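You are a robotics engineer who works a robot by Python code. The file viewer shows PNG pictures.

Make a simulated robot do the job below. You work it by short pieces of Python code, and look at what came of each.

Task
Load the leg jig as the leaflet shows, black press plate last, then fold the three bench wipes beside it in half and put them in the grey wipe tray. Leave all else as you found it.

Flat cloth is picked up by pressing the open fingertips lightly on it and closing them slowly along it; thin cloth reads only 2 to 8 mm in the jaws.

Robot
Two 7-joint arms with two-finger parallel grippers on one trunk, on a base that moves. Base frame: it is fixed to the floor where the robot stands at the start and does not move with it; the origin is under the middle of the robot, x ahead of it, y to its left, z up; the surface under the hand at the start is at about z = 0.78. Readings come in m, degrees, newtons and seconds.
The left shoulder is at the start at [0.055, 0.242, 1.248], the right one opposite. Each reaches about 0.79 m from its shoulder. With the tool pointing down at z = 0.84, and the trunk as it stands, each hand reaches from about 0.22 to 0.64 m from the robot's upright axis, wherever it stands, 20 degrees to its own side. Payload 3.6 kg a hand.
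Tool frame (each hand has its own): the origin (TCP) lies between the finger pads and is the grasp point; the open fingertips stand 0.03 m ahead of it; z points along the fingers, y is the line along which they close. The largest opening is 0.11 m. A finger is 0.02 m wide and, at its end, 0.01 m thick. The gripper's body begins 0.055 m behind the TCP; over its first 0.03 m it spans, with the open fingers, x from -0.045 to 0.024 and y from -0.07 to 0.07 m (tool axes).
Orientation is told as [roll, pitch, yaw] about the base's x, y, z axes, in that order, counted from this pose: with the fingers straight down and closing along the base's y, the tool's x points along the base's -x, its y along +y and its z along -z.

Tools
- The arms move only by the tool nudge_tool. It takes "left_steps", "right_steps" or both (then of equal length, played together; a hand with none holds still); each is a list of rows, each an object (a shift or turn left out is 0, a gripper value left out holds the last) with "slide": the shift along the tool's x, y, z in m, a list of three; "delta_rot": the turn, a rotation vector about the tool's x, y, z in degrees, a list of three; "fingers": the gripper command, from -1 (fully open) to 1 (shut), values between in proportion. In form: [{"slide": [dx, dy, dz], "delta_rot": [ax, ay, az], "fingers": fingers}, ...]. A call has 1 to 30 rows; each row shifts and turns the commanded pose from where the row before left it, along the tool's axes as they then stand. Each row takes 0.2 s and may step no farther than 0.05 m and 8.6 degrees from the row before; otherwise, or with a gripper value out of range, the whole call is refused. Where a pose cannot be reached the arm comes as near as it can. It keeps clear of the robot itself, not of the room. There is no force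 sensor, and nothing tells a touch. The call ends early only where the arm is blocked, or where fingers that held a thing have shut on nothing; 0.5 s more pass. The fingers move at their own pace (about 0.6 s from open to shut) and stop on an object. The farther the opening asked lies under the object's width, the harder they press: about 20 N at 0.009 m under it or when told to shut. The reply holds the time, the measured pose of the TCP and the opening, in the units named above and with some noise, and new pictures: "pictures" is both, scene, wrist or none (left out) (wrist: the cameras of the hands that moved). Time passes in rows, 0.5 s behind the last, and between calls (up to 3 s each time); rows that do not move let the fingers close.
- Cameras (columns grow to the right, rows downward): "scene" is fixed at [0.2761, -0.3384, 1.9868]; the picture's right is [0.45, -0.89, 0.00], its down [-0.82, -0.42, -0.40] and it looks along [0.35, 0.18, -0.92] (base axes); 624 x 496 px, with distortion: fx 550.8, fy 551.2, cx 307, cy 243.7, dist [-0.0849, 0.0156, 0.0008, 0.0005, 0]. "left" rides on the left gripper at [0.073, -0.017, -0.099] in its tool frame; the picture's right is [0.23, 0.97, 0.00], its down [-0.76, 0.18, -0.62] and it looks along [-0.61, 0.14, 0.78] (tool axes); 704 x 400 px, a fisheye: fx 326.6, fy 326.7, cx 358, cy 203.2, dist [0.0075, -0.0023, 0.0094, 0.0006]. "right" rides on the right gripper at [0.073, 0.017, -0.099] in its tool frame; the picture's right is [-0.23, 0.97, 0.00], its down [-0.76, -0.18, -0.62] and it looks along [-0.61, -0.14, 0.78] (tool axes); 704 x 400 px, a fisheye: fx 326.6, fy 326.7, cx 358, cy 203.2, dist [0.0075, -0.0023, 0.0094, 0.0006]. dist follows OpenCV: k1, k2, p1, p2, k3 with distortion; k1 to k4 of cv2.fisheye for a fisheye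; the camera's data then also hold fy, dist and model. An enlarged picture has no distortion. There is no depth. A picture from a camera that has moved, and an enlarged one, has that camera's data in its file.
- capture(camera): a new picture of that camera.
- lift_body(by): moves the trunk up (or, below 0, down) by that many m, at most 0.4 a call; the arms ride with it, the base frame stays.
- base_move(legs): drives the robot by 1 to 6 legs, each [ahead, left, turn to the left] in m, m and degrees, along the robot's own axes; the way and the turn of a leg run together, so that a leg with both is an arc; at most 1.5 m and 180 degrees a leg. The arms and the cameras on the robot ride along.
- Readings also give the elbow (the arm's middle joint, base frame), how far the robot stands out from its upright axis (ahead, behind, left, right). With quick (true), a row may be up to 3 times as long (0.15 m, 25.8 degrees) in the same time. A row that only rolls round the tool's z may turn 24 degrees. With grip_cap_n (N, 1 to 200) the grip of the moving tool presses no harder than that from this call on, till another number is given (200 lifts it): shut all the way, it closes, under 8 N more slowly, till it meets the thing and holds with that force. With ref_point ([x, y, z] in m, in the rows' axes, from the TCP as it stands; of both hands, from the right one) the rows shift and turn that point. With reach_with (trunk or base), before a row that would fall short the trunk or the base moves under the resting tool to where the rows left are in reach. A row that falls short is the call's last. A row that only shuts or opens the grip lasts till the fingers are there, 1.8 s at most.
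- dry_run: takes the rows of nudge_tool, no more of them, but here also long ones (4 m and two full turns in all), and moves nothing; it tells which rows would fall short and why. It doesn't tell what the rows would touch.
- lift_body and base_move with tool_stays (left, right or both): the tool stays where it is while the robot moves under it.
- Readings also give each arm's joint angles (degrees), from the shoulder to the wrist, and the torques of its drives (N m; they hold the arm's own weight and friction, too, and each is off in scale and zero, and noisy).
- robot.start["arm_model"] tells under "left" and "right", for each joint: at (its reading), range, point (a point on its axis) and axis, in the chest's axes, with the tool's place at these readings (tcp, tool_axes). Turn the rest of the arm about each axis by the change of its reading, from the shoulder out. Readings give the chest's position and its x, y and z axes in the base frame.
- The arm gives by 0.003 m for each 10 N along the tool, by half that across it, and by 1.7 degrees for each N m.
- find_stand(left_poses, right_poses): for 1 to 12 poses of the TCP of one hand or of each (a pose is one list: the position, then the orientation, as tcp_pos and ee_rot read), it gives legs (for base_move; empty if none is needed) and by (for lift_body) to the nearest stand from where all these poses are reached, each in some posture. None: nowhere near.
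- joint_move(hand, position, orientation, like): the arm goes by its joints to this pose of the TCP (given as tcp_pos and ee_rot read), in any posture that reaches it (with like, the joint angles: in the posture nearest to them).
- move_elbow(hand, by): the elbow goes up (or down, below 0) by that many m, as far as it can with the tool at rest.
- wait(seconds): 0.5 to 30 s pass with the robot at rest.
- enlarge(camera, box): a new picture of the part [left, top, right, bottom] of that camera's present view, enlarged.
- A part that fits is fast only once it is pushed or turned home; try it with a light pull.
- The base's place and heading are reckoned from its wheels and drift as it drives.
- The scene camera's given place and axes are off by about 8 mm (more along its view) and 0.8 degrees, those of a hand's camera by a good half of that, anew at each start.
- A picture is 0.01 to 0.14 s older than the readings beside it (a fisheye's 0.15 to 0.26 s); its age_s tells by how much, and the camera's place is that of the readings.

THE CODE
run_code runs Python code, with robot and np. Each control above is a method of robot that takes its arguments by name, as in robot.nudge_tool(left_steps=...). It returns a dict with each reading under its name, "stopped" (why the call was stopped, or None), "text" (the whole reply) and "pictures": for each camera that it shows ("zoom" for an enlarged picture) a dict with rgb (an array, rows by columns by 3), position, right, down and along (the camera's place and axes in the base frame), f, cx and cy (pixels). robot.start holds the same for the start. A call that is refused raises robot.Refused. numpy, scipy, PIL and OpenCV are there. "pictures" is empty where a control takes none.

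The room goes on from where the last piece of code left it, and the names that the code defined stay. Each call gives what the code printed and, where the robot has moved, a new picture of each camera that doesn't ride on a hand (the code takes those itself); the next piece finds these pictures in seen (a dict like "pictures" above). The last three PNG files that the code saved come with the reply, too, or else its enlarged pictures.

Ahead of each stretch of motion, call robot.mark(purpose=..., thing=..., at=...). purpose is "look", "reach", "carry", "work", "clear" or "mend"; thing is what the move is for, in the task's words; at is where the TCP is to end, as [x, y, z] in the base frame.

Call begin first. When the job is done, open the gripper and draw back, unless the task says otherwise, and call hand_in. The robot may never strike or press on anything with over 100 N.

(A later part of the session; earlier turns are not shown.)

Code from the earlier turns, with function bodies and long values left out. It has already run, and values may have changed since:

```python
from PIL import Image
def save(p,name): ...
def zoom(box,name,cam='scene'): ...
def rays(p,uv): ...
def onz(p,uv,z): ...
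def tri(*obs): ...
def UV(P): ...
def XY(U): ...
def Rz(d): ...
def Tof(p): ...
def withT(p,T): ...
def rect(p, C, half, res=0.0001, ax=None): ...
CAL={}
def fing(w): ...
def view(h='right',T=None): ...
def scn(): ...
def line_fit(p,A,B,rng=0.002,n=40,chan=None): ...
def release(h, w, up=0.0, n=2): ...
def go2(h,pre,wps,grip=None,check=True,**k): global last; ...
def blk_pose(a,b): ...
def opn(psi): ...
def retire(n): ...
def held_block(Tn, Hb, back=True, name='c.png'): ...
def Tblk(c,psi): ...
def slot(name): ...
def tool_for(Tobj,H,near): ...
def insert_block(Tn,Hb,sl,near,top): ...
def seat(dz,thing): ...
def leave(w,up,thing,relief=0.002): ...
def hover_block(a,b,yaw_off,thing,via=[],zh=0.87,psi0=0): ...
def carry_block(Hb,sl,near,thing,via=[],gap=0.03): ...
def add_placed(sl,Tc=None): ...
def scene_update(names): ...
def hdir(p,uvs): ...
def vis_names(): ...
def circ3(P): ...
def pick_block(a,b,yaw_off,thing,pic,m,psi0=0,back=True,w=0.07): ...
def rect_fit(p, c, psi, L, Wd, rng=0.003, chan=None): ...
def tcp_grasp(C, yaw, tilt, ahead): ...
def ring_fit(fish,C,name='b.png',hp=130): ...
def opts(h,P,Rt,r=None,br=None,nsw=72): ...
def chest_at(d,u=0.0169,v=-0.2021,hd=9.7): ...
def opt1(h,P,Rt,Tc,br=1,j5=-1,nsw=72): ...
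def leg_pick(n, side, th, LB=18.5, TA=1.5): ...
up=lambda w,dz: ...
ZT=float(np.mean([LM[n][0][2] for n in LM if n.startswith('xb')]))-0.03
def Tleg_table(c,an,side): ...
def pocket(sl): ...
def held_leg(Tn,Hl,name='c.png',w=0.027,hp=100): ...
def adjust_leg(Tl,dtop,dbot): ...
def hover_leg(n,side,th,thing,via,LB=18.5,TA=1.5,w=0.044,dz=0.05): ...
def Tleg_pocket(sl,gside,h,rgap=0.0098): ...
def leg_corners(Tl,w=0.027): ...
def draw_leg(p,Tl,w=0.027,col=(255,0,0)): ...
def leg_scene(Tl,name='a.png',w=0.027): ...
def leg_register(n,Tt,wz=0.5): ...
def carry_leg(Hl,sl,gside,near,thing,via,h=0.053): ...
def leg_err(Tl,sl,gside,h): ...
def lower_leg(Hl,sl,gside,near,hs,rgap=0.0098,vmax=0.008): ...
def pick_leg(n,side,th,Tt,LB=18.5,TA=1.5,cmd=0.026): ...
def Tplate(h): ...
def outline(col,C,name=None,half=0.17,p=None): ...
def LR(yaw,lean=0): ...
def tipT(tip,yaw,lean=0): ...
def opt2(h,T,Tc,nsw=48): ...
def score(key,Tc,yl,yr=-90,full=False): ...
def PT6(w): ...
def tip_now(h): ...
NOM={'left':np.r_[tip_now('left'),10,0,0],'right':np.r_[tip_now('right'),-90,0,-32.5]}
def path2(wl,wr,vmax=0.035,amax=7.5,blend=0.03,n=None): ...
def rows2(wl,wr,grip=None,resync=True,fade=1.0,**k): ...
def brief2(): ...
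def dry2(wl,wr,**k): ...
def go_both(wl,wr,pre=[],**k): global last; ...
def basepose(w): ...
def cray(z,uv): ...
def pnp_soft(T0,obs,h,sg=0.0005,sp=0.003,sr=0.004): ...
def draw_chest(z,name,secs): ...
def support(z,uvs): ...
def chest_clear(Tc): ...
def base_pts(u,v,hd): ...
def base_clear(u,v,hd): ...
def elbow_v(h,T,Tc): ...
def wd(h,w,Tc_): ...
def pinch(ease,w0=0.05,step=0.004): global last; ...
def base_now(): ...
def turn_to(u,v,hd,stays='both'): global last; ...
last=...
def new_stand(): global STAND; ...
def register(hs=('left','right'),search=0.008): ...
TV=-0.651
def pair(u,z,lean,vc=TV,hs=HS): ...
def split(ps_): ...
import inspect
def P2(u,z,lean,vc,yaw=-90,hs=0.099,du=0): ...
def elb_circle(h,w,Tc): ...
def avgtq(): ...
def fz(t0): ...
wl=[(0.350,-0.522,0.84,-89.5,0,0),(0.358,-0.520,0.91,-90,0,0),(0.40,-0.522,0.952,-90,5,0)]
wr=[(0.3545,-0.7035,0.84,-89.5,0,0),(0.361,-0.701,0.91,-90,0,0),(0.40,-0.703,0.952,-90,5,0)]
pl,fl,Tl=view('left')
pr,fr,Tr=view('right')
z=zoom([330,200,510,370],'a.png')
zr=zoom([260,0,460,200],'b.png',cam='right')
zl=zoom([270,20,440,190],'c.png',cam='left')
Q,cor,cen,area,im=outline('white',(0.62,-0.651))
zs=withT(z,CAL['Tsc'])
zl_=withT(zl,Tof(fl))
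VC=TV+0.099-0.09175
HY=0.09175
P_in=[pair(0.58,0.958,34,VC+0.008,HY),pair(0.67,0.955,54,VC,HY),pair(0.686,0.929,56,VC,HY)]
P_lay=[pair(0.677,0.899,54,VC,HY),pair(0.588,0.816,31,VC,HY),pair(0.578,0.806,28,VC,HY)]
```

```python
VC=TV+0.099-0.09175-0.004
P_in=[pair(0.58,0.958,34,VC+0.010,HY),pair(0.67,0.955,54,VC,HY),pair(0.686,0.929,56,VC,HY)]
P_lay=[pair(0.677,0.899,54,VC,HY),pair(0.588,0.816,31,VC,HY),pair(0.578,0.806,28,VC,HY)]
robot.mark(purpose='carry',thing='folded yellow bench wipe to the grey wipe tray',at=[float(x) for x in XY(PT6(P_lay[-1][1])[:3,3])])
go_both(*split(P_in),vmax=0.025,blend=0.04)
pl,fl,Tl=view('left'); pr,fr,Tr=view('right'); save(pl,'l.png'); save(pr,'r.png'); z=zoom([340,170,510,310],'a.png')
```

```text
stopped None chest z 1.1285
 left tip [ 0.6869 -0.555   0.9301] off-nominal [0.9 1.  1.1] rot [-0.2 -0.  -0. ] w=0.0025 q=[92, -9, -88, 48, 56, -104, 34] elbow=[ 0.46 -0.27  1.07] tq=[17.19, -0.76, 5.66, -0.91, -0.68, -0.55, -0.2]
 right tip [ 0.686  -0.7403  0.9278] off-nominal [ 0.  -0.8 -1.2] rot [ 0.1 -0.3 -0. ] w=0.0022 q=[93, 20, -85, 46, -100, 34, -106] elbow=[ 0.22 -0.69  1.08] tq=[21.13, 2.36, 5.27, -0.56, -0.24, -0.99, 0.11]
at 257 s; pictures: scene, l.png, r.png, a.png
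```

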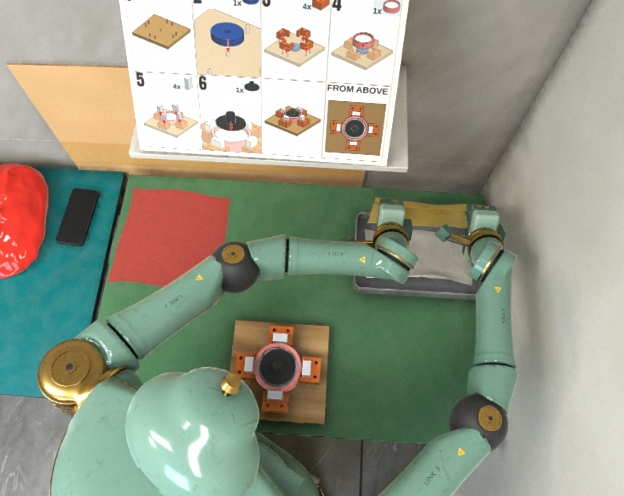

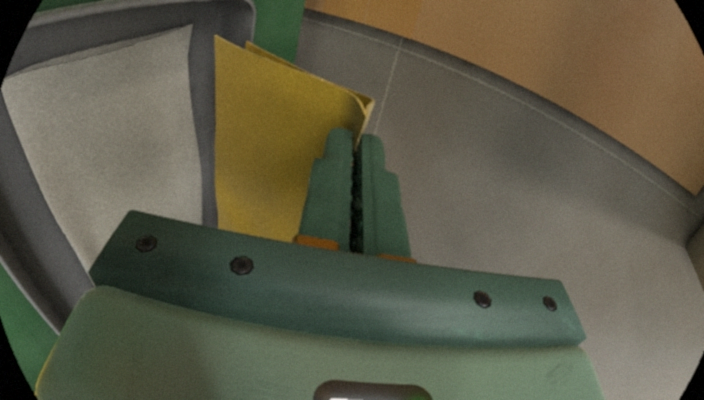

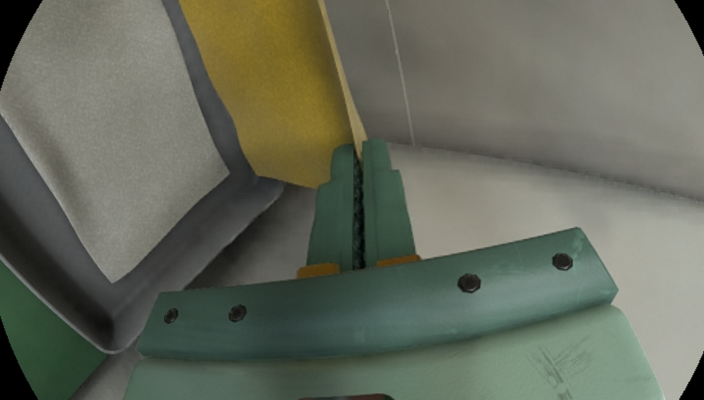

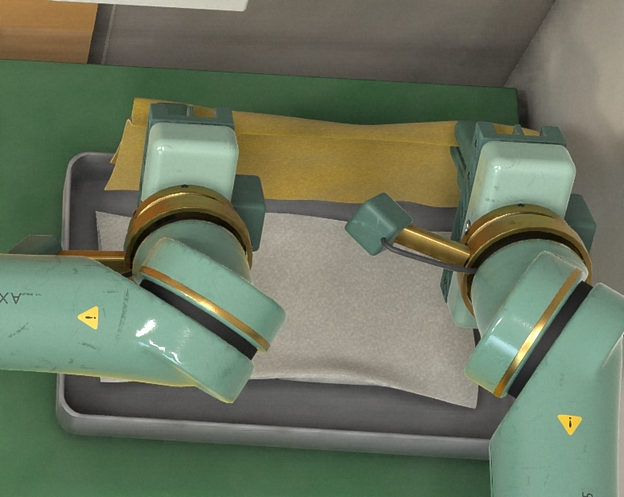

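```python
zs=withT(z,CAL['Tsc'])
print('near layer',tri((zs,[104,190]),(fl,[214,35])))
print('far layer',tri((zs,[110,163]),(fl,[245,43])))
print('white',tri((zs,[96,212]),(fl,[192,25])))
zl=zoom([160,0,400,200],'b.png',cam='left'); zr=zoom([170,40,400,240],'c.png',cam='right')
```

```text
near layer (array([ 0.6917, -0.5281,  0.8094]), array([0.0001, 0.0001]))
far layer (array([ 0.7017, -0.5301,  0.83  ]), array([0.0003, 0.0003]))
white (array([ 0.6837, -0.5239,  0.7925]), array([0.0012, 0.0012]))
at 257 s; pictures: b.png, c.png
```

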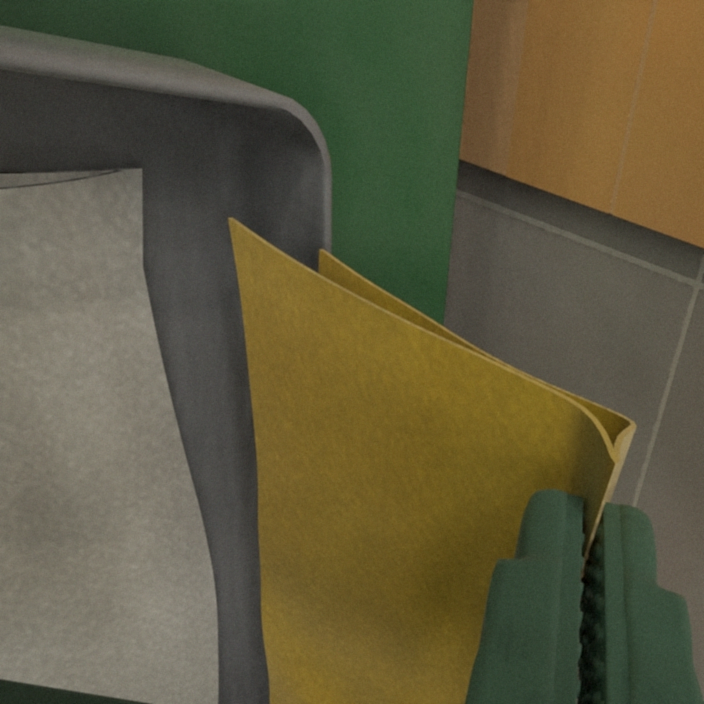

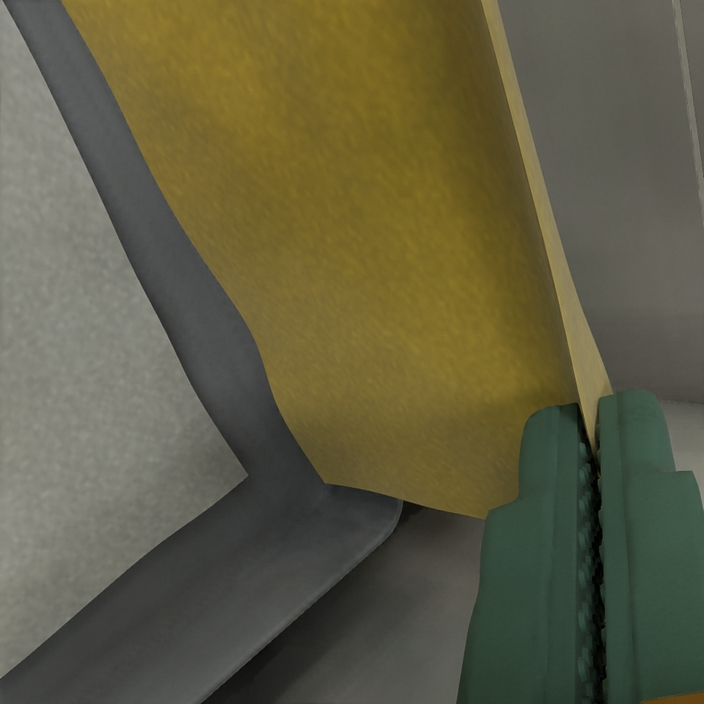

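```python
P_lay=[pair(0.679,0.922,55,VC,HY),pair(0.675,0.898,54,VC,HY),pair(0.588,0.816,31,VC,HY),pair(0.578,0.806,28,VC,HY)]
go_both(*split(P_lay),vmax=0.014,blend=0.02)
pl,fl,Tl=view('left'); pr,fr,Tr=view('right'); save(pl,'l.png'); save(pr,'r.png'); z=zoom([340,190,510,320],'a.png')
```

```text
stopped None chest z 1.1284
 left tip [ 0.5772 -0.5563  0.806 ] off-nominal [-0.8 -0.3  0. ] rot [ 0.2 -0.1 -0.3] w=0.0025 q=[81, -10, -80, 50, 72, -106, 34] elbow=[ 0.44 -0.27  1.02] tq=[15.76, -2.04, 5.45, 1.29, -0.37, -0.13, -0.23]
 right tip [ 0.5784 -0.7407  0.8063] off-nominal [ 0.4 -1.2  0.3] rot [ 0.1  0.1 -0.1] w=0.0022 q=[93, 25, -99, 54, -104, 55, -105] elbow=[ 0.2  -0.71  1.08] tq=[19.0, 0.28, 5.84, -1.75, -0.17, -0.43, 0.08]
at 260 s; pictures: scene, l.png, r.png, a.png
```

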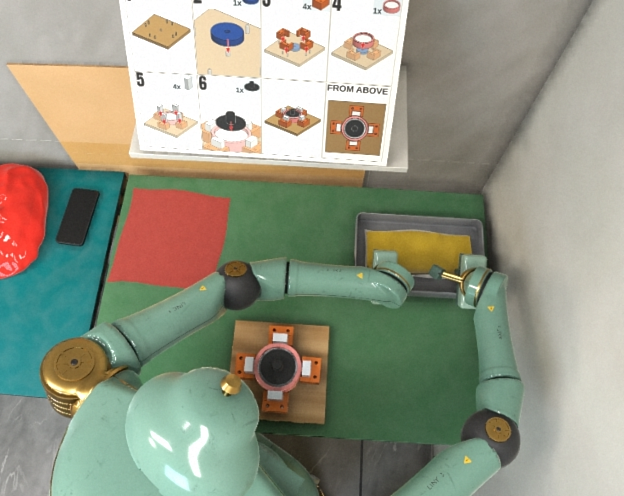

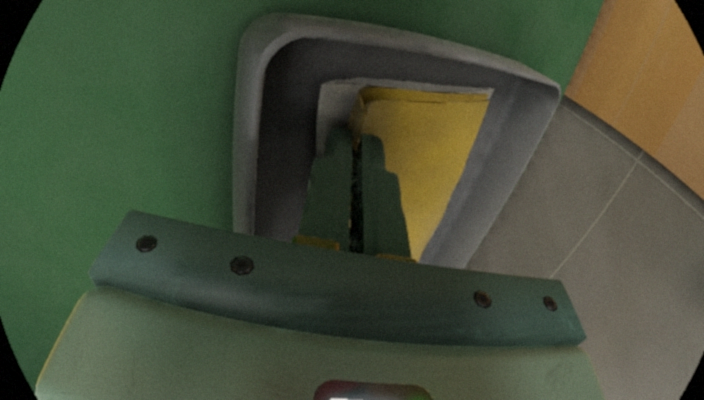

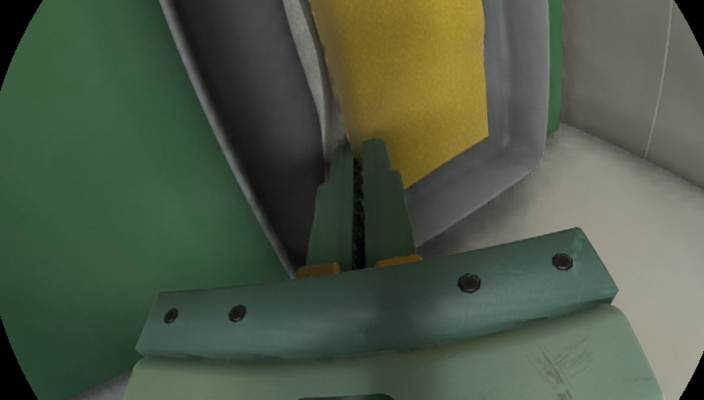

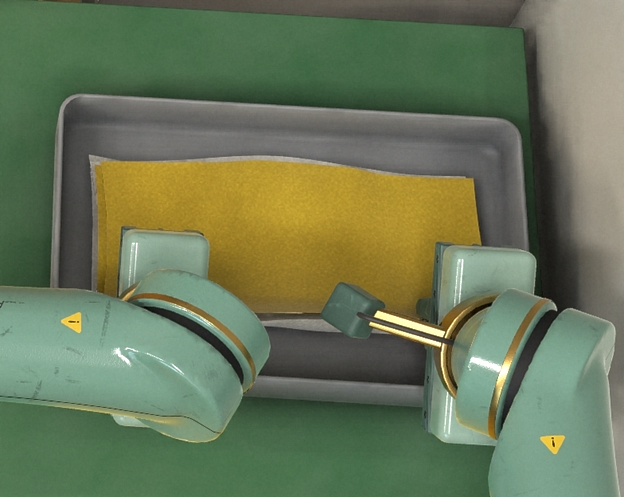

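```python
Q,cor,cen,area,im=outline('red',(0.633,-0.06)); print(np.round(cor,4).tolist(),cen,area); Image.fromarray(im).save('a.png')
QR=Q
for v in (0.05,0.035,0.0,-0.06,-0.12,-0.15,-0.165):
    q=Q[np.abs(Q[:,1]-v)<0.002]; print(v,round(q[:,0].min(),4),round(q[:,0].max(),4),'mid',round((q[:,0].min()+q[:,0].max())/2,4))
q=Q[np.abs(Q[:,0]-0.635)<0.002]; print(q[:,1].min(),q[:,1].max())
u0,v0,h0=base_now(); print(u0,v0,h0)
RL=(0.639,0.030,ZT,-93,0,0); RR=(0.630,-0.153,ZT,-93,0,0)
for hd in (-30,-20,-10,-5,0,5,10,15,20):
    Tc=chest_at(0.12,u0,v0,hd); print(hd,'chest',np.round(chest_clear(Tc),3),'base',np.round(base_clear(u0,v0,hd),3),'wd',round(wd('left',RL,Tc),3),round(wd('right',RR,Tc),3))
    if hd>=0:
        for h,w in (('left',RL),('right',RR)):
            o=opt2(h,PT6(w),Tc); print('    ',h,None if o is None else (round(o[0]),np.round(o[1]).tolist(),np.round(o[2],2)))
```

```text
[[0.7652, 0.0563], [0.7518, -0.1908], [0.5562, -0.1793], [0.5142, 0.0713]] [ 0.6405 -0.0599] 0.0602935
0.05 0.5172 0.7652 mid 0.6412
0.035 0.5188 0.7648 mid 0.6418
0.0 0.5188 0.7642 mid 0.6415
-0.06 0.5132 0.7668 mid 0.64
-0.12 0.5122 0.7588 mid 0.6355
-0.15 0.5342 0.7542 mid 0.6442
-0.165 0.5458 0.7532 mid 0.6495
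-0.19075 0.06275
0.03914491114855442 -0.21642230372030594 -29.988740587241303
-30 chest 0.02 base [0.05  0.026 0.062] wd 0.426 0.718
-20 chest 0.022 base [0.049 0.049 0.075] wd 0.451 0.681
-10 chest 0.023 base [0.048 0.05  0.106] wd 0.484 0.64
-5 chest 0.023 base [0.049 0.05  0.112] wd 0.502 0.619
0 chest 0.024 base [0.052 0.052 0.112] wd 0.522 0.597
     left (57, [83.0, 34.0, -81.0, 71.0, 107.0, -100.0, -26.0], array([0.39, 0.18, 1.04]))
     right (5, [87.0, -18.0, -87.0, 27.0, -133.0, 97.0, -71.0], array([ 0.41, -0.33,  1.05]))
5 chest 0.023 base [0.067 0.049 0.113] wd 0.543 0.575
     left (48, [88.0, 25.0, -90.0, 63.0, 110.0, -95.0, -31.0], array([0.39, 0.16, 1.06]))
     right (19, [86.0, -4.0, -87.0, 46.0, -134.0, 99.0, -62.0], array([ 0.45, -0.37,  1.04]))
10 chest 0.023 base [0.086 0.05  0.112] wd 0.564 0.553
     left (38, [89.0, 15.0, -90.0, 52.0, 110.0, -95.0, -36.0], array([0.38, 0.14, 1.06]))
     right (29, [90.0, 6.0, -94.0, 58.0, -126.0, 95.0, -53.0], array([ 0.47, -0.39,  1.06]))
15 chest 0.022 base [0.1   0.051 0.112] wd 0.586 0.531
     left (26, [89.0, 3.0, -90.0, 38.0, 111.0, -95.0, -43.0], array([0.37, 0.11, 1.06]))
     right (38, [94.0, 15.0, -102.0, 68.0, -118.0, 89.0, -45.0], array([ 0.5 , -0.4 ,  1.08]))
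20 chest 0.022 base [0.099 0.049 0.113] wd 0.608 0.51
     left None
     right (44, [95.0, 24.0, -103.0, 76.0, -118.0, 87.0, -40.0], array([ 0.52, -0.41,  1.08]))
at 260 s; pictures: a.png
```

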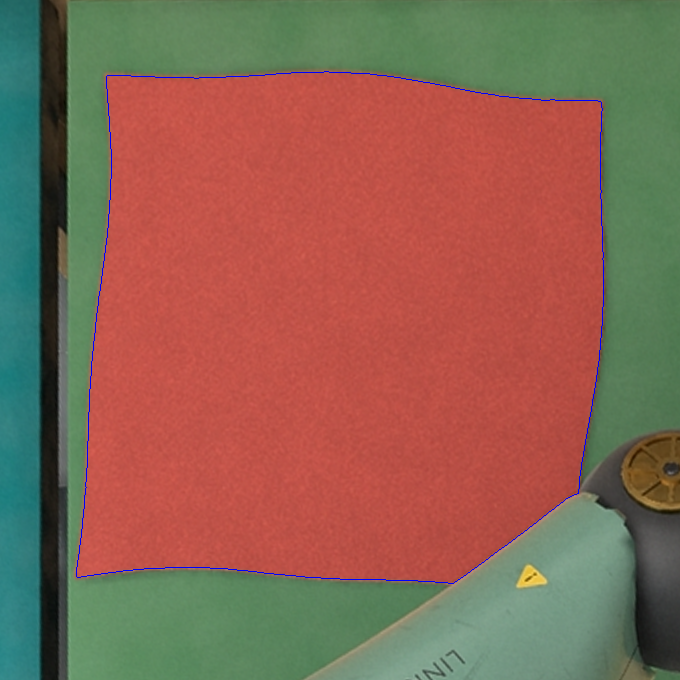

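```python
P=[pair(0.566,0.840,27,VC,HY),pair(0.552,0.868,21,VC+0.008,HY)]
robot.mark(purpose='clear',thing='yellow bench wipe in the grey wipe tray',at=[float(x) for x in XY(PT6(P[-1][1])[:3,3])])
go_both(*split(P),pre=[{'fingers':fing(0.02)},{'fingers':fing(0.02)}],grip=0.02,vmax=0.015,blend=0.02)
pl,fl,Tl=view('left'); pr,fr,Tr=view('right'); save(pl,'l.png'); save(pr,'r.png')
HDR=11.0
def rotw(w,ang):
    c=np.array([u0,v0]); p=c+Rz(ang)[:2,:2]@(np.array(w[:2])-c); return (p[0],p[1],w[2],w[3]+ang,0,0)
u0,v0,h0=base_now()
AL=rotw((0.565,0.033,0.875,-93),h0-HDR); AR=rotw((0.556,-0.150,0.875,-93),h0-HDR); print(np.round(AL,3),np.round(AR,3))
wl=[(0.565,-0.49,0.882,-103,12,0),AL]; wr=[(0.525,-0.665,0.882,-103,12,0),AR]
dry2(wl,wr,grip=0.05,vmax=0.03,blend=0.04)
Tc=chest_at(0.12,u0,v0,h0)
for h,w in (('left',AL),('right',AR)): print(h,wd(h,w,Tc),opt2(h,PT6(w),Tc))
```

```text
stopped None chest z 1.1283
 left tip [ 0.5521 -0.5484  0.8674] off-nominal [ 0.1 -0.4 -0.6] rot [-0.1 -0.1  0. ] w=0.0205 q=[85, -8, -73, 60, 86, -122, 42] elbow=[ 0.46 -0.26  1.04] tq=[16.25, -2.61, 6.64, 1.28, -0.37, 0.0, -0.19]
 right tip [ 0.5521 -0.7308  0.8685] off-nominal [0.1 0.7 0.5] rot [-0.  -0.1 -0. ] w=0.0202 q=[103, 28, -102, 63, -105, 69, -104] elbow=[ 0.19 -0.72  1.12] tq=[18.46, -0.42, 6.48, -1.69, -0.05, -0.43, 0.04]
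[   0.6     -0.373    0.875 -133.989    0.       0.   ] [   0.473   -0.505    0.875 -133.989    0.       0.   ]
11 every row is in reach
left 0.4814120897918057 (np.float64(45.2448811194954), array([  91.2443,   28.472 ,  -79.66  ,   85.2042,  118.7551, -115.7669,   -9.9356]), array([ 0.5485, -0.0886,  1.0781]))
right 0.4758358591418748 (np.float64(38.130445485963435), array([ 103.6813,   15.1304,  -98.1083,   86.9666, -118.2721,   99.1307,  -34.849 ]), array([ 0.2397, -0.6731,  1.1318]))
at 263 s; pictures: scene, l.png, r.png
```

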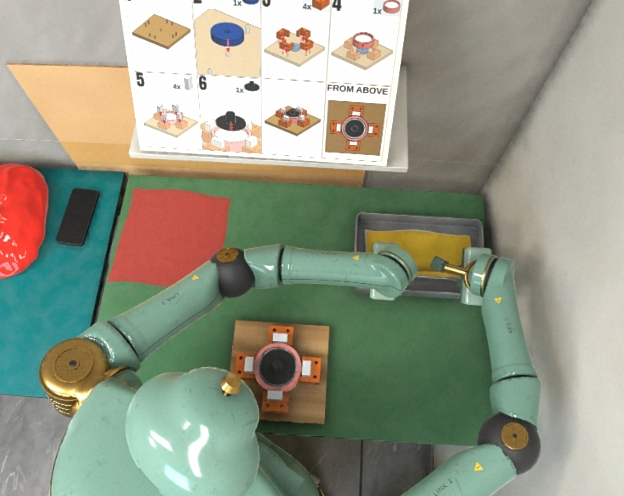

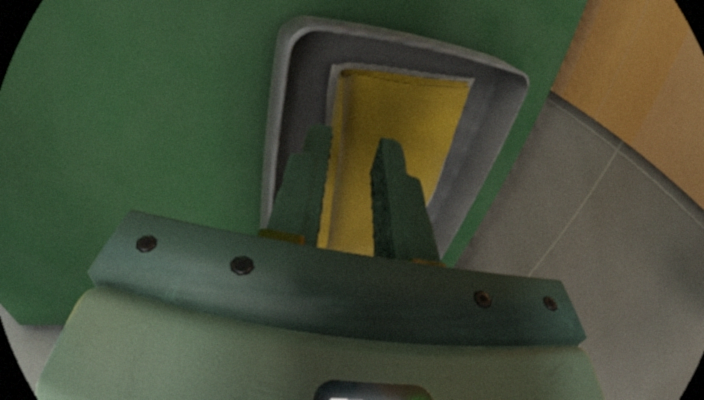

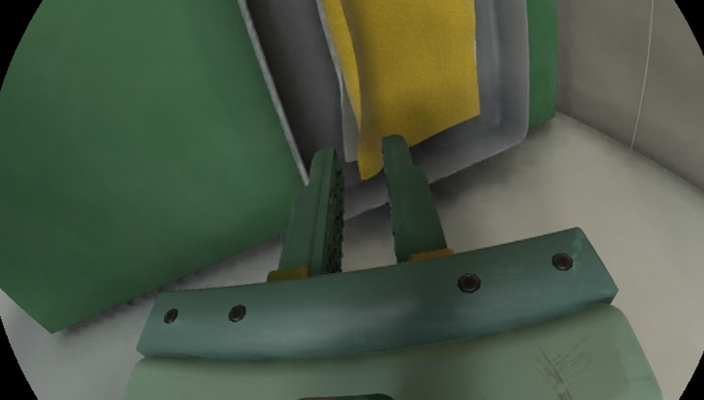

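```python
z=zoom([350,205,495,305],'a.png'); zl=zoom([290,40,490,240],'b.png',cam='left'); zr=zoom([290,0,500,210],'c.png',cam='right')
```

```text
at 263 s; pictures: a.png, b.png, c.png
```

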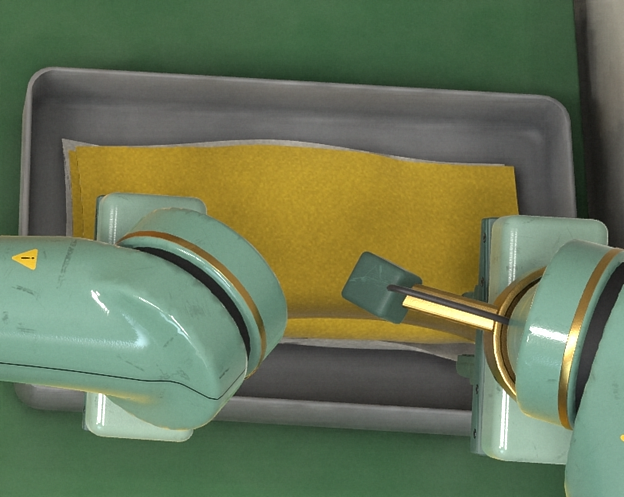

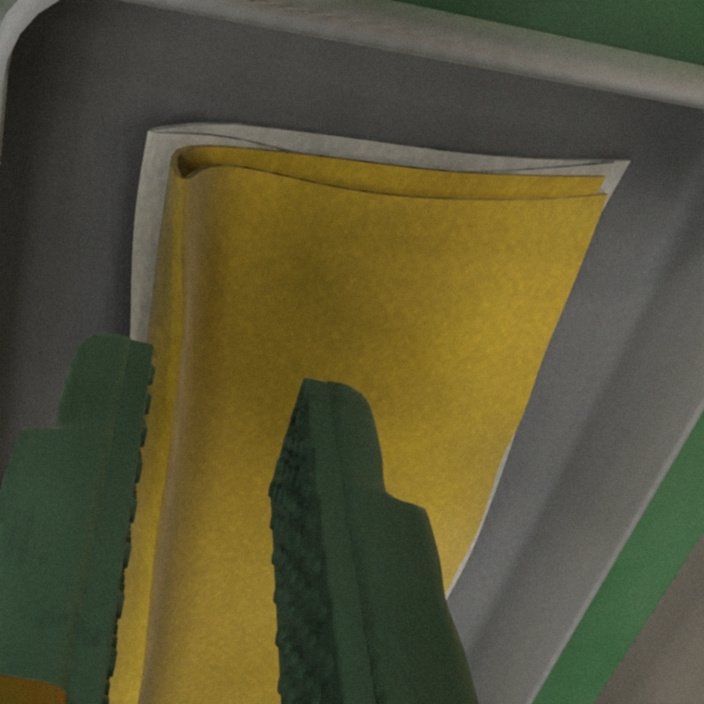

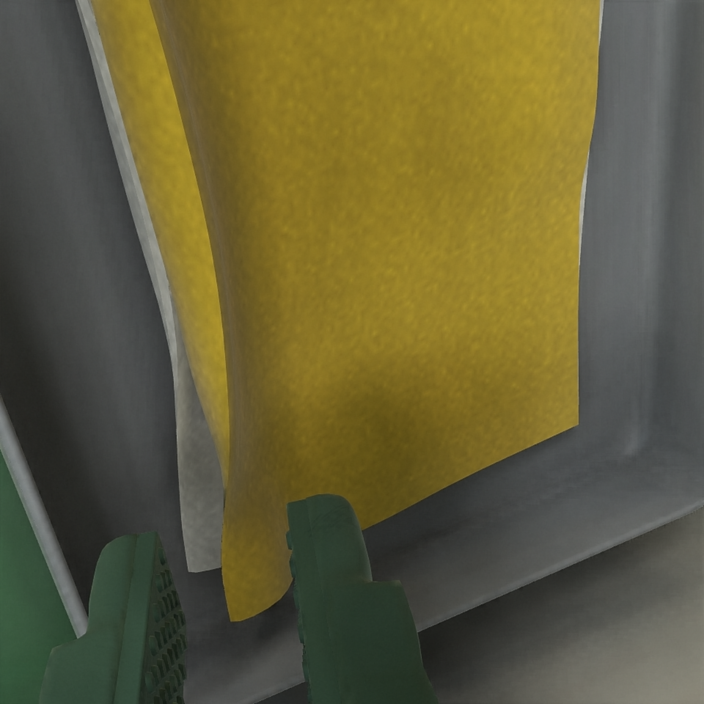

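```python
zs=withT(z,CAL['Tsc']); zl_=withT(zl,Tof(fl)); zr_=withT(zr,Tof(fr))
def online(pa,a,b,pb,px):
    n=np.cross(rays(pa,a)[0],rays(pa,b)[0]); o=np.array(pb['position']); d=rays(pb,px)[0]; return o+d*(n@(np.array(pa['position'])-o))/(n@d)
for px in ([152,0],[185,130],[215,250]): print('crest',online(zs,[300,318],[450,322],zr_,px))
for px in ([92,0],[135,150],[175,290]): print('outer',online(zs,[300,339],[450,343],zr_,px))
print('far right corner',tri((zs,[514,167]),(zr_,[579,425])))
print('far left top',tri((zs,[79,147]),(zl_,[606,194])),'bottom',tri((zs,[71,149]),(zl_,[604,177])),'white',tri((zs,[62,139]),(zl_,[630,160])))
```

```text
crest [ 0.5837 -0.6545  0.7937]
crest [ 0.5849 -0.6764  0.7925]
crest [ 0.5856 -0.6998  0.7931]
outer [ 0.5746 -0.6519  0.785 ]
outer [ 0.5757 -0.6779  0.7846]
outer [ 0.5769 -0.707   0.7845]
far right corner (array([ 0.6828, -0.7774,  0.7924]), array([0.0004, 0.0004]))
far left top (array([ 0.6826, -0.5341,  0.7851]), array([0.0008, 0.0008])) bottom (array([ 0.6817, -0.5303,  0.7832]), array([0.0003, 0.0003])) white (array([ 0.6876, -0.5253,  0.783 ]), array([0., 0.]))
at 263 s; pictures: none, as the robot has not moved
```

```python
print('yellow fold left',onz(zl_,[174,160],0.787),'white fold left',onz(zl_,[147,131],0.784),'white far',onz(zl_,[630,160],0.783),'yellow far',onz(zl_,[604,177],0.784))
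print('right end yellow',onz(zr_,[230,620],0.795),onz(zr_,[230,620],0.805),onz(zr_,[579,425],0.79),'white',onz(zr_,[188,572],0.784))
a=zoom([325,70,385,130],'a.png',cam='left'); b=zoom([335,125,405,195],'b.png',cam='right')
```

```text
yellow fold left [ 0.5692 -0.537   0.787 ] white fold left [ 0.5637 -0.533   0.784 ] white far [ 0.6875 -0.5254  0.783 ] yellow far [ 0.681  -0.5298  0.784 ]
right end yellow [ 0.5664 -0.7911  0.795 ] [ 0.564  -0.7843  0.805 ] [ 0.6851 -0.7786  0.79  ] white [ 0.561  -0.7782  0.784 ]
at 263 s; pictures: a.png, b.png
```

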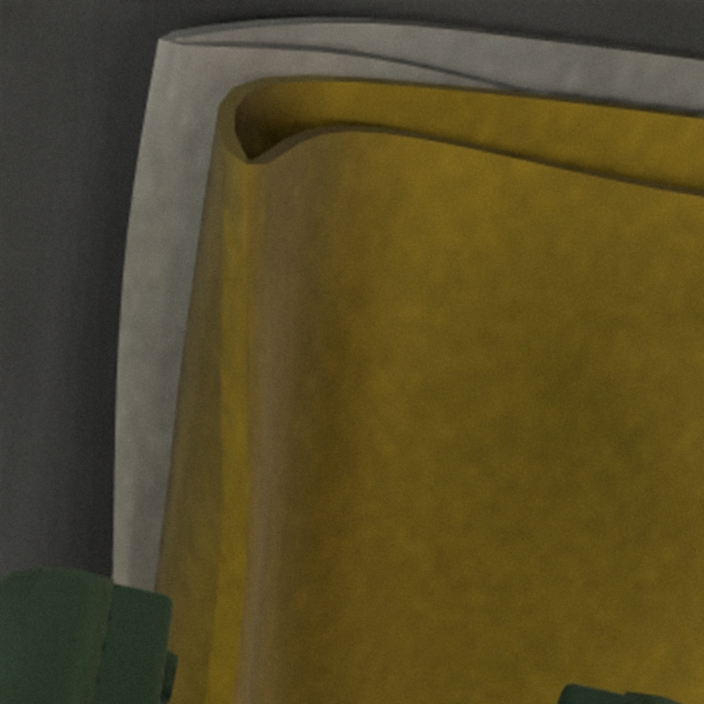

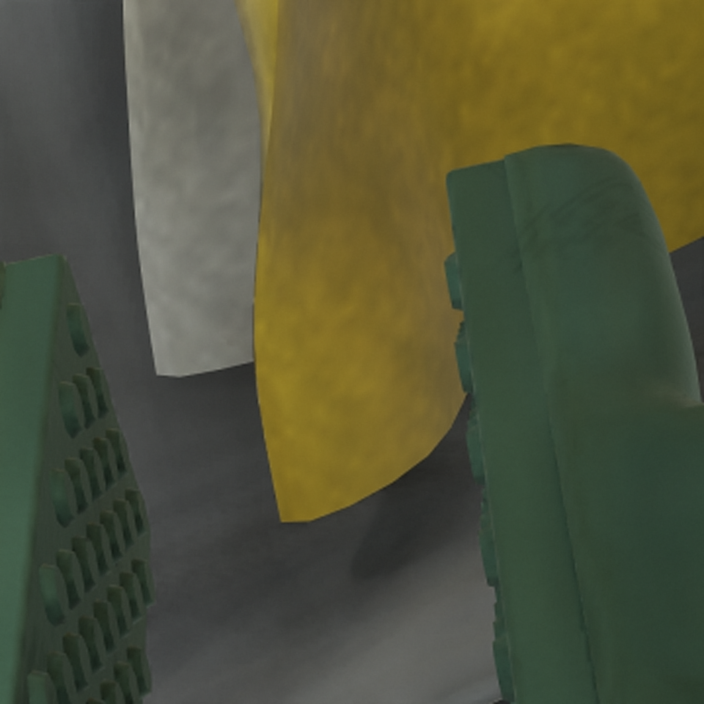

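```python
VS=-0.641; HSS=0.086
P=[pair(0.598,0.846,30,VS,HSS),pair(0.618,0.808,33,VS,HSS),pair(0.60,0.8035,30,VS,HSS),pair(0.577,0.801,27,VS,HSS)]
ok=dry2(*split(P),grip=0.02,vmax=0.012,blend=0.01)
if ok:
    robot.mark(purpose='work',thing='yellow bench wipe: smooth its fold flat',at=[float(x) for x in XY(PT6(P[-1][1])[:3,3])])
    go_both(*split(P),grip=0.02,vmax=0.012,blend=0.01)
    z=zoom([350,205,495,305],'a.png'); zl=zoom([290,40,490,240],'b.png',cam='left'); zr=zoom([260,0,500,240],'c.png',cam='right')
```

```text
14 every row is in reach
stopped None chest z 1.1287
 left tip [ 0.576  -0.5552  0.8012] off-nominal [-1.  -0.2  0.2] rot [0.2 0.2 0.2] w=0.0205 q=[81, -11, -80, 49, 72, -105, 33] elbow=[ 0.44 -0.27  1.02] tq=[16.98, -3.16, 5.84, 1.16, -0.3, -0.12, -0.14]
 right tip [ 0.5769 -0.7271  0.801 ] off-nominal [-0.1 -0.1 -0. ] rot [-0.  -0.1 -0.2] w=0.0202 q=[93, 25, -100, 57, -106, 55, -102] elbow=[ 0.2  -0.71  1.08] tq=[19.28, -0.18, 5.4, -0.56, -0.01, -0.47, 0.05]
at 267 s; pictures: scene, a.png, b.png, c.png
```

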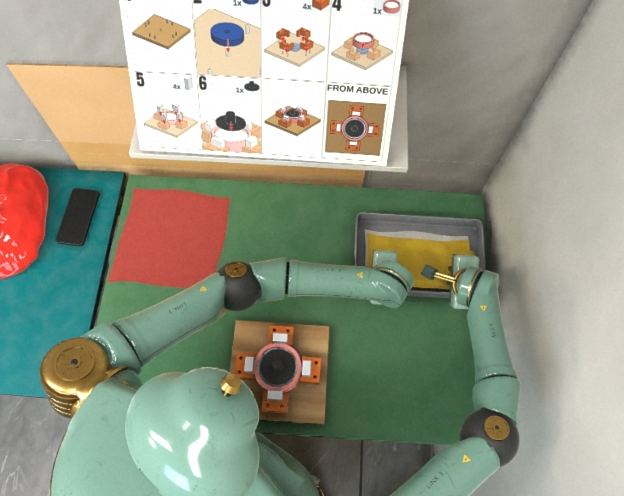

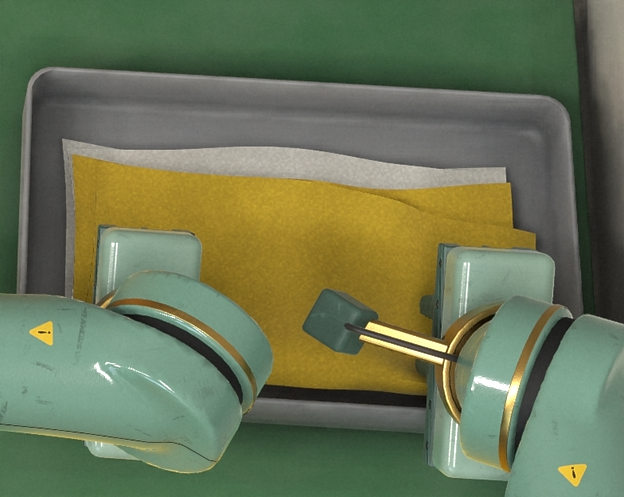

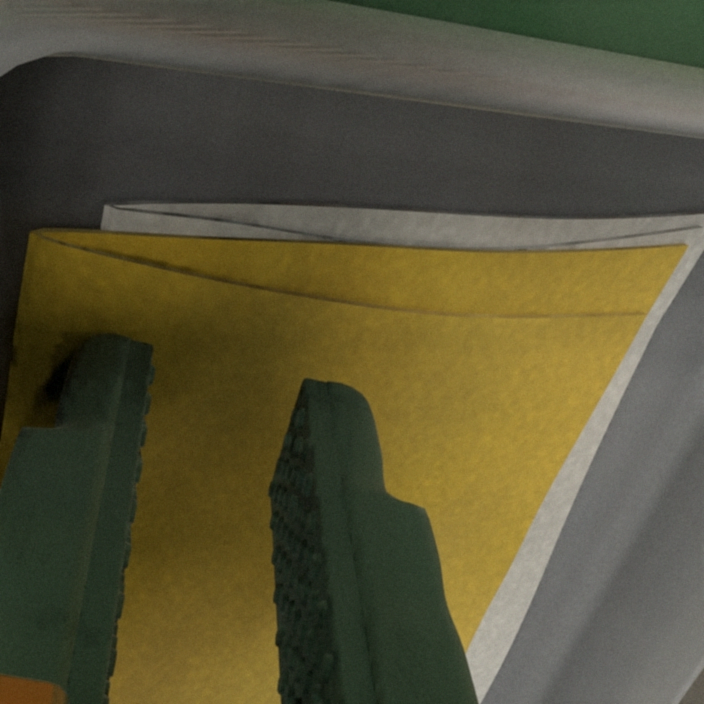

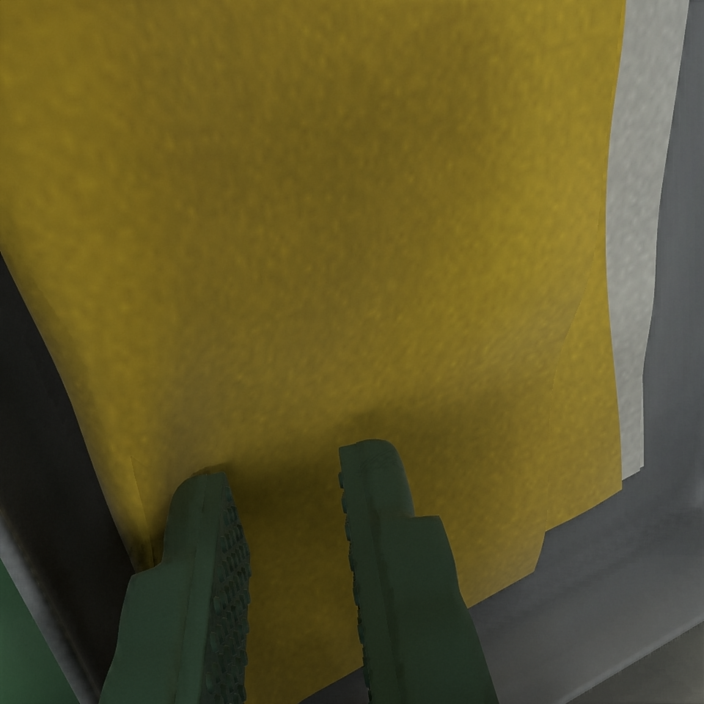

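```python
pl,fl,Tl=view('left'); pr,fr,Tr=view('right')
zs=withT(z,CAL['Tsc']); zl_=withT(zl,Tof(fl)); zr_=withT(zr,Tof(fr))
print('R top',tri((zs,[536,233]),(zr_,[535,572])),'\nR bottom',tri((zs,[511,183]),(zr_,[621,489])),'\nR white',tri((zs,[505,168]),(zr_,[644,466])))
print('L top',onz(zl_,[645,313],0.788),'\nL bottom',tri((zs,[72,155]),(zl_,[686,243])),'\nL white',tri((zs,[62,139]),(zl_,[708,213])),'L fold',onz(zl_,[32,232],0.787))
im,P_=rect(zs,np.array([0.62,-0.651,0.788]),0.17,0.0004); Image.fromarray(im).save('a.png')
Tc=chest_at(0.12,u0,v0,h0)
for w in [(0.655,-0.755,0.803,-90,35,0),(0.68,-0.745,0.803,-90,38,0),(0.68,-0.745,0.803,-90,45,0)]: print(w,wd('right',w,Tc))
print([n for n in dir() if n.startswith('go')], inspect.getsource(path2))
```

```text
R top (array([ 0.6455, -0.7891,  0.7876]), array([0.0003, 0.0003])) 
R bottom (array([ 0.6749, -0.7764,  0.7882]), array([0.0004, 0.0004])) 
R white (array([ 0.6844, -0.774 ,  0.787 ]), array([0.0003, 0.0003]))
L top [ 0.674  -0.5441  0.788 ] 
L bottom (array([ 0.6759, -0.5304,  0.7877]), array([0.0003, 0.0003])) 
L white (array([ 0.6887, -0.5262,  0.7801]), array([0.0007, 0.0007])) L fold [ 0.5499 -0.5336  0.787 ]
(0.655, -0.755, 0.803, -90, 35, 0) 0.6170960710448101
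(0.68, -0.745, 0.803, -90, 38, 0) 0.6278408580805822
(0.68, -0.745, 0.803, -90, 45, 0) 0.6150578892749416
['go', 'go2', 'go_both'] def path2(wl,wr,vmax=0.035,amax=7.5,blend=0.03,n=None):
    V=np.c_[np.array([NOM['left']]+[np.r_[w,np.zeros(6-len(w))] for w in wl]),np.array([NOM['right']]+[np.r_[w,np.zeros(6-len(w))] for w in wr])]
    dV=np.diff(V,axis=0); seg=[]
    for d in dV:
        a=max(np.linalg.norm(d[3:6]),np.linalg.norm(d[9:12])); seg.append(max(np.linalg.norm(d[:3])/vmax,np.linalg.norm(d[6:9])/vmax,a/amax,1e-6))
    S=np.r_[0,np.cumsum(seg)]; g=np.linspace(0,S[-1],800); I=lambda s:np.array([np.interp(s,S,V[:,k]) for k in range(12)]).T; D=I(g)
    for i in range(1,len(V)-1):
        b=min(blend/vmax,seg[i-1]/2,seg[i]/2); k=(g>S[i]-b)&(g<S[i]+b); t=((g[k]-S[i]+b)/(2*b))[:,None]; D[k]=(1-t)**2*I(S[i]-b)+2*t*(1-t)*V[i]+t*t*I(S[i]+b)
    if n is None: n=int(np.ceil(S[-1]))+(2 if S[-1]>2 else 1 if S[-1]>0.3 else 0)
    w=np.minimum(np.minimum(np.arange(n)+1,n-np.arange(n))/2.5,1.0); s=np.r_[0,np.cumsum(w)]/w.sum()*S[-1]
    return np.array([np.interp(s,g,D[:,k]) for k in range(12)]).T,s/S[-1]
at 267 s; pictures: a.png
```

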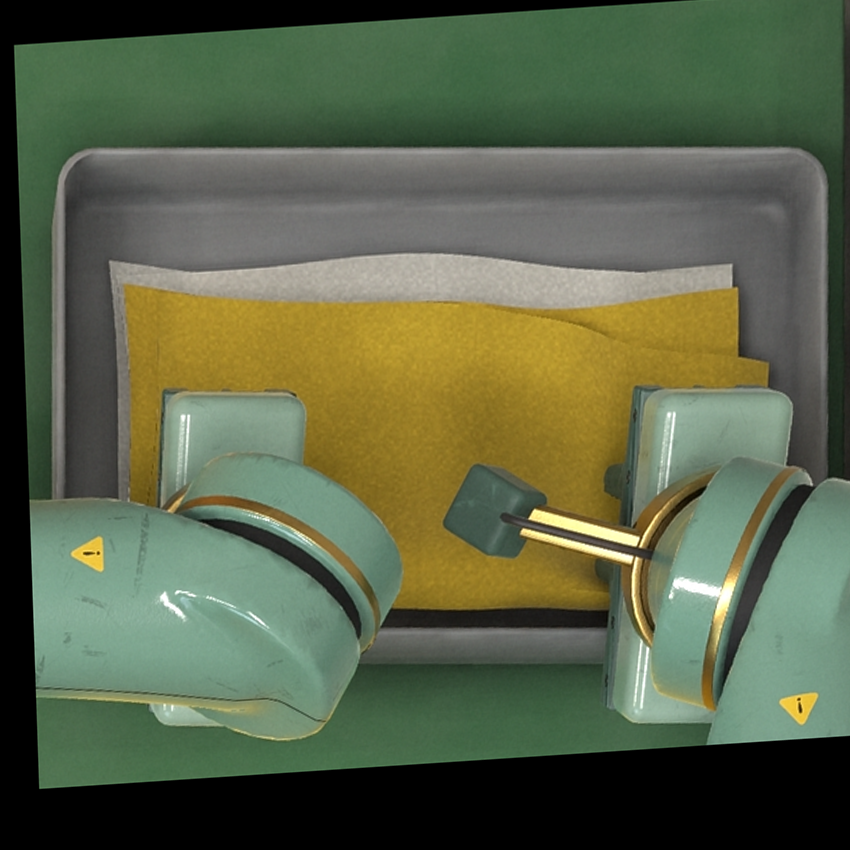

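```python
WL=tuple(NOM['left'])
def corners_img(name='a.png'):
    z=zoom([350,205,495,305],name); zs=withT(z,CAL['Tsc']); im,P_=rect(zs,np.array([0.62,-0.651,0.788]),0.17,0.0004); Image.fromarray(im[100:700]).save(name); return zs
wr=[(0.591,-0.726,0.8007,-90,27,0)]
robot.mark(purpose='mend',thing='yellow bench wipe: slide its top layer back edge to edge',at=[float(x) for x in XY(PT6((0.60,-0.725,0.8007,-90,27,0))[:3,3])])
go_both([WL],wr,vmax=0.005)
zs=corners_img(); zr=zoom([260,0,500,240],'c.png',cam='right')
```

```text
stopped None chest z 1.1287
 left tip [ 0.577  -0.555   0.8009] off-nominal [ 0.   0.  -0.1] rot [0.2 0.2 0.2] w=0.0205 q=[81, -11, -80, 49, 72, -105, 33] elbow=[ 0.44 -0.27  1.02] tq=[16.66, -2.66, 5.91, 1.25, -0.32, -0.07, -0.2]
 right tip [ 0.5905 -0.7262  0.801 ] off-nominal [-0.5 -0.2  0.3] rot [0.1 0.4 0. ] w=0.0202 q=[92, 21, -98, 50, -103, 56, -106] elbow=[ 0.21 -0.7   1.07] tq=[19.4, 0.76, 5.43, -0.25, -0.02, -0.56, 0.11]
at 268 s; pictures: scene, a.png, c.png
```

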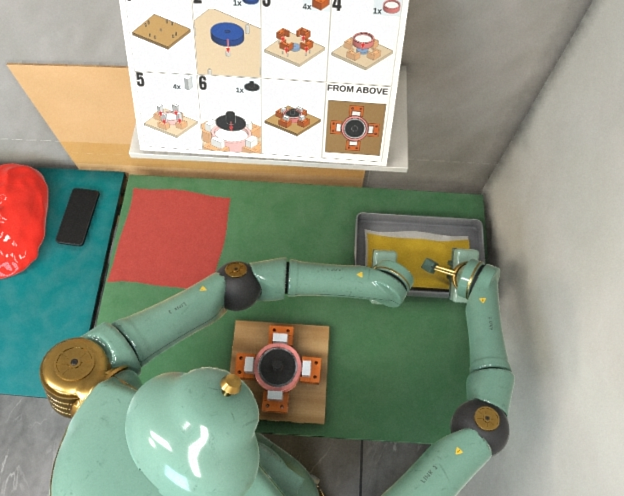

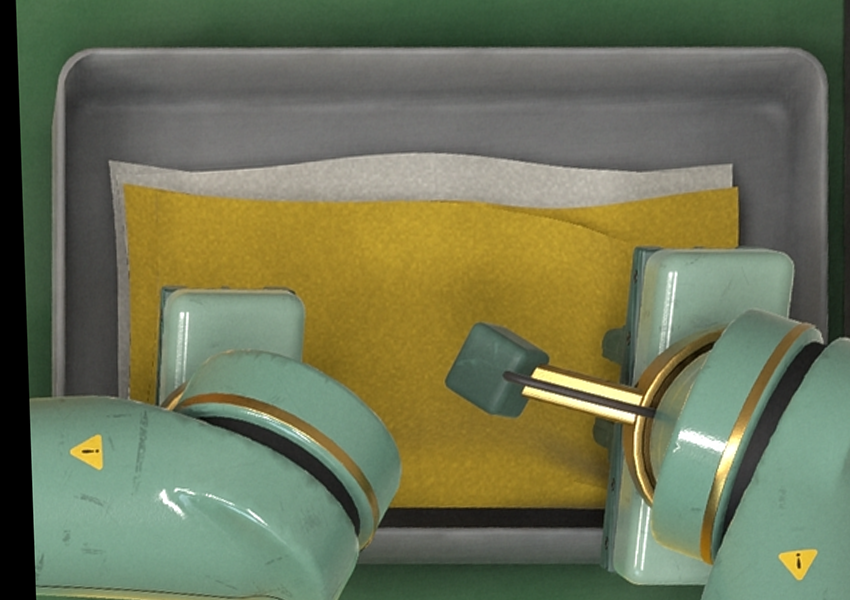

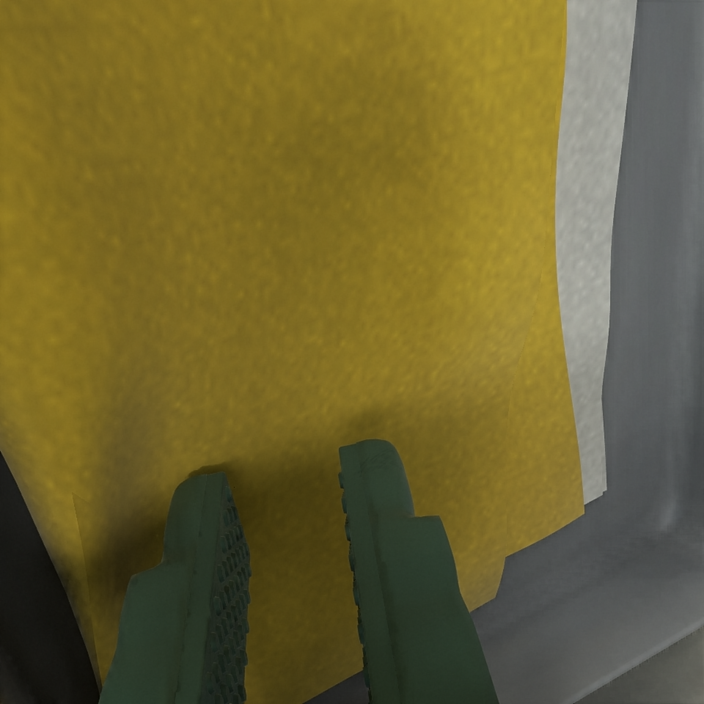

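```python
zr=zoom([230,100,400,270],'c.png',cam='right'); pr,fr,Tr=view('right'); save(pr,'r.png')
for w in [(0.615,-0.73,0.7975,-90,33,0),(0.64,-0.723,0.7975,-90,33,0),(0.645,-0.723,0.7975,-90,38,0),(0.635,-0.715,0.7975,-90,33,0),tuple(NOM['right'])]: print(w,wd('right',w,Tc))
print(dry2([WL,WL],[(0.615,-0.73,0.7975,-90,35,0),(0.645,-0.722,0.7975,-90,35,0)],vmax=0.01))
```

```text
(0.615, -0.73, 0.7975, -90, 33, 0) 0.5771950518063195
(0.64, -0.723, 0.7975, -90, 33, 0) 0.5958371154429781
(0.645, -0.723, 0.7975, -90, 38, 0) 0.5894082426448599
(0.635, -0.715, 0.7975, -90, 33, 0) 0.5881255058888951
(np.float64(0.591), np.float64(-0.726), np.float64(0.8007), np.float64(-90.0), np.float64(27.0), np.float64(0.0)) 0.5683961264068386
8 every row is in reach
True
at 268 s; pictures: scene, c.png, r.png
```

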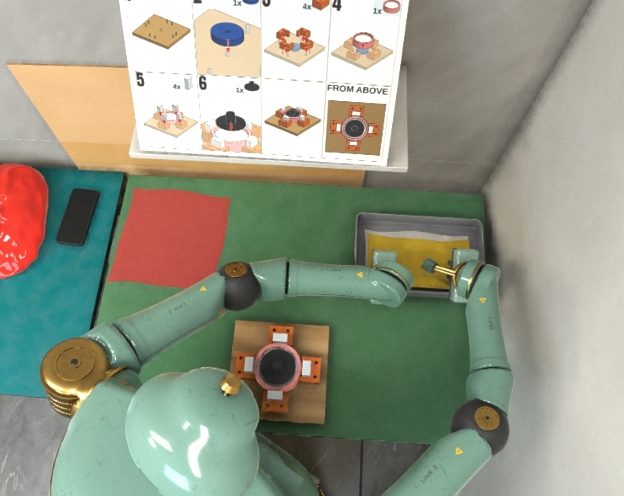

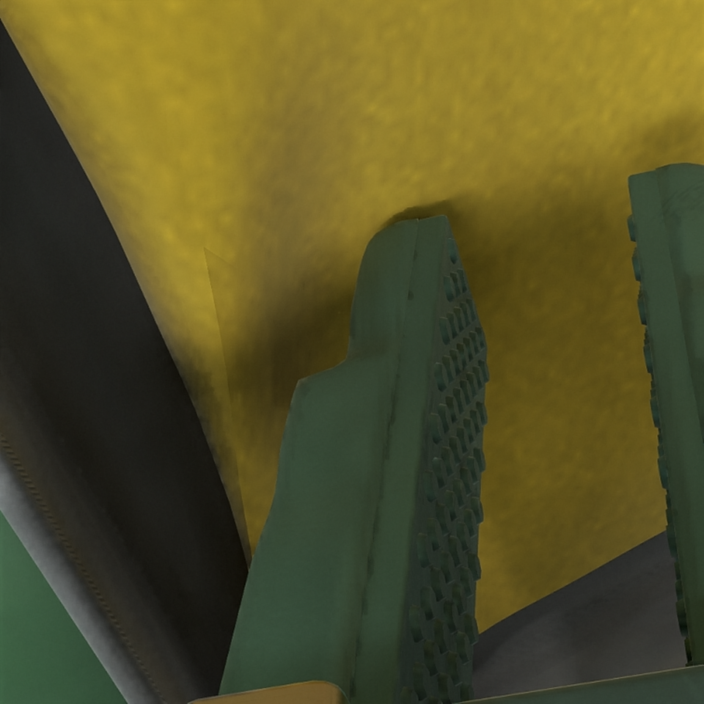

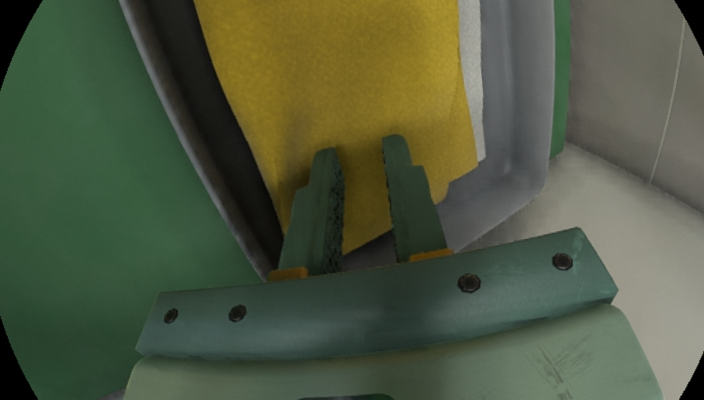

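```python
go_both([WL,WL],[(0.607,-0.729,0.807,-90,33,0),(0.615,-0.730,0.804,-90,35,0)],vmax=0.008)
t0=avgtq()
go_both([WL],[(0.615,-0.730,0.7982,-90,35,0)],vmax=0.003)
print(fz(t0)); zr=zoom([260,0,500,240],'c.png',cam='right')
```

```text
stopped None chest z 1.1287
 left tip [ 0.5777 -0.5552  0.8011] off-nominal [ 0.7 -0.2  0.1] rot [ 0.2 -0.  -0.5] w=0.0205 q=[81, -10, -80, 49, 72, -105, 34] elbow=[ 0.44 -0.27  1.02] tq=[16.58, -2.95, 5.76, 1.22, -0.31, -0.06, -0.19]
 right tip [ 0.6148 -0.7302  0.8046] off-nominal [-0.2 -0.2  0.6] rot [-0.1 -0.3  0.1] w=0.0202 q=[90, 21, -95, 49, -104, 47, -104] elbow=[ 0.21 -0.7   1.06] tq=[19.64, 0.63, 5.23, -0.22, -0.03, -0.48, 0.03]
stopped None chest z 1.1287
 left tip [ 0.5763 -0.5549  0.8008] off-nominal [-0.7  0.1 -0.2] rot [-0.3 -0.2  0. ] w=0.0205 q=[81, -10, -80, 50, 72, -105, 34] elbow=[ 0.44 -0.27  1.02] tq=[16.51, -2.81, 6.09, 1.39, -0.3, -0.08, -0.14]
 right tip [ 0.6152 -0.73    0.8001] off-nominal [0.2 0.  1.9] rot [-0.1 -0.3  0.1] w=0.0199 q=[89, 21, -95, 48, -104, 46, -104] elbow=[ 0.21 -0.69  1.06] tq=[17.37, 0.11, 4.39, -0.18, -0.06, -0.37, 0.12]
{'left': (-0.1, [0.7, -0.1, -0.6]), 'right': (5.7, [-0.0, -0.7, 4.9])}
at 272 s; pictures: scene, c.png
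```

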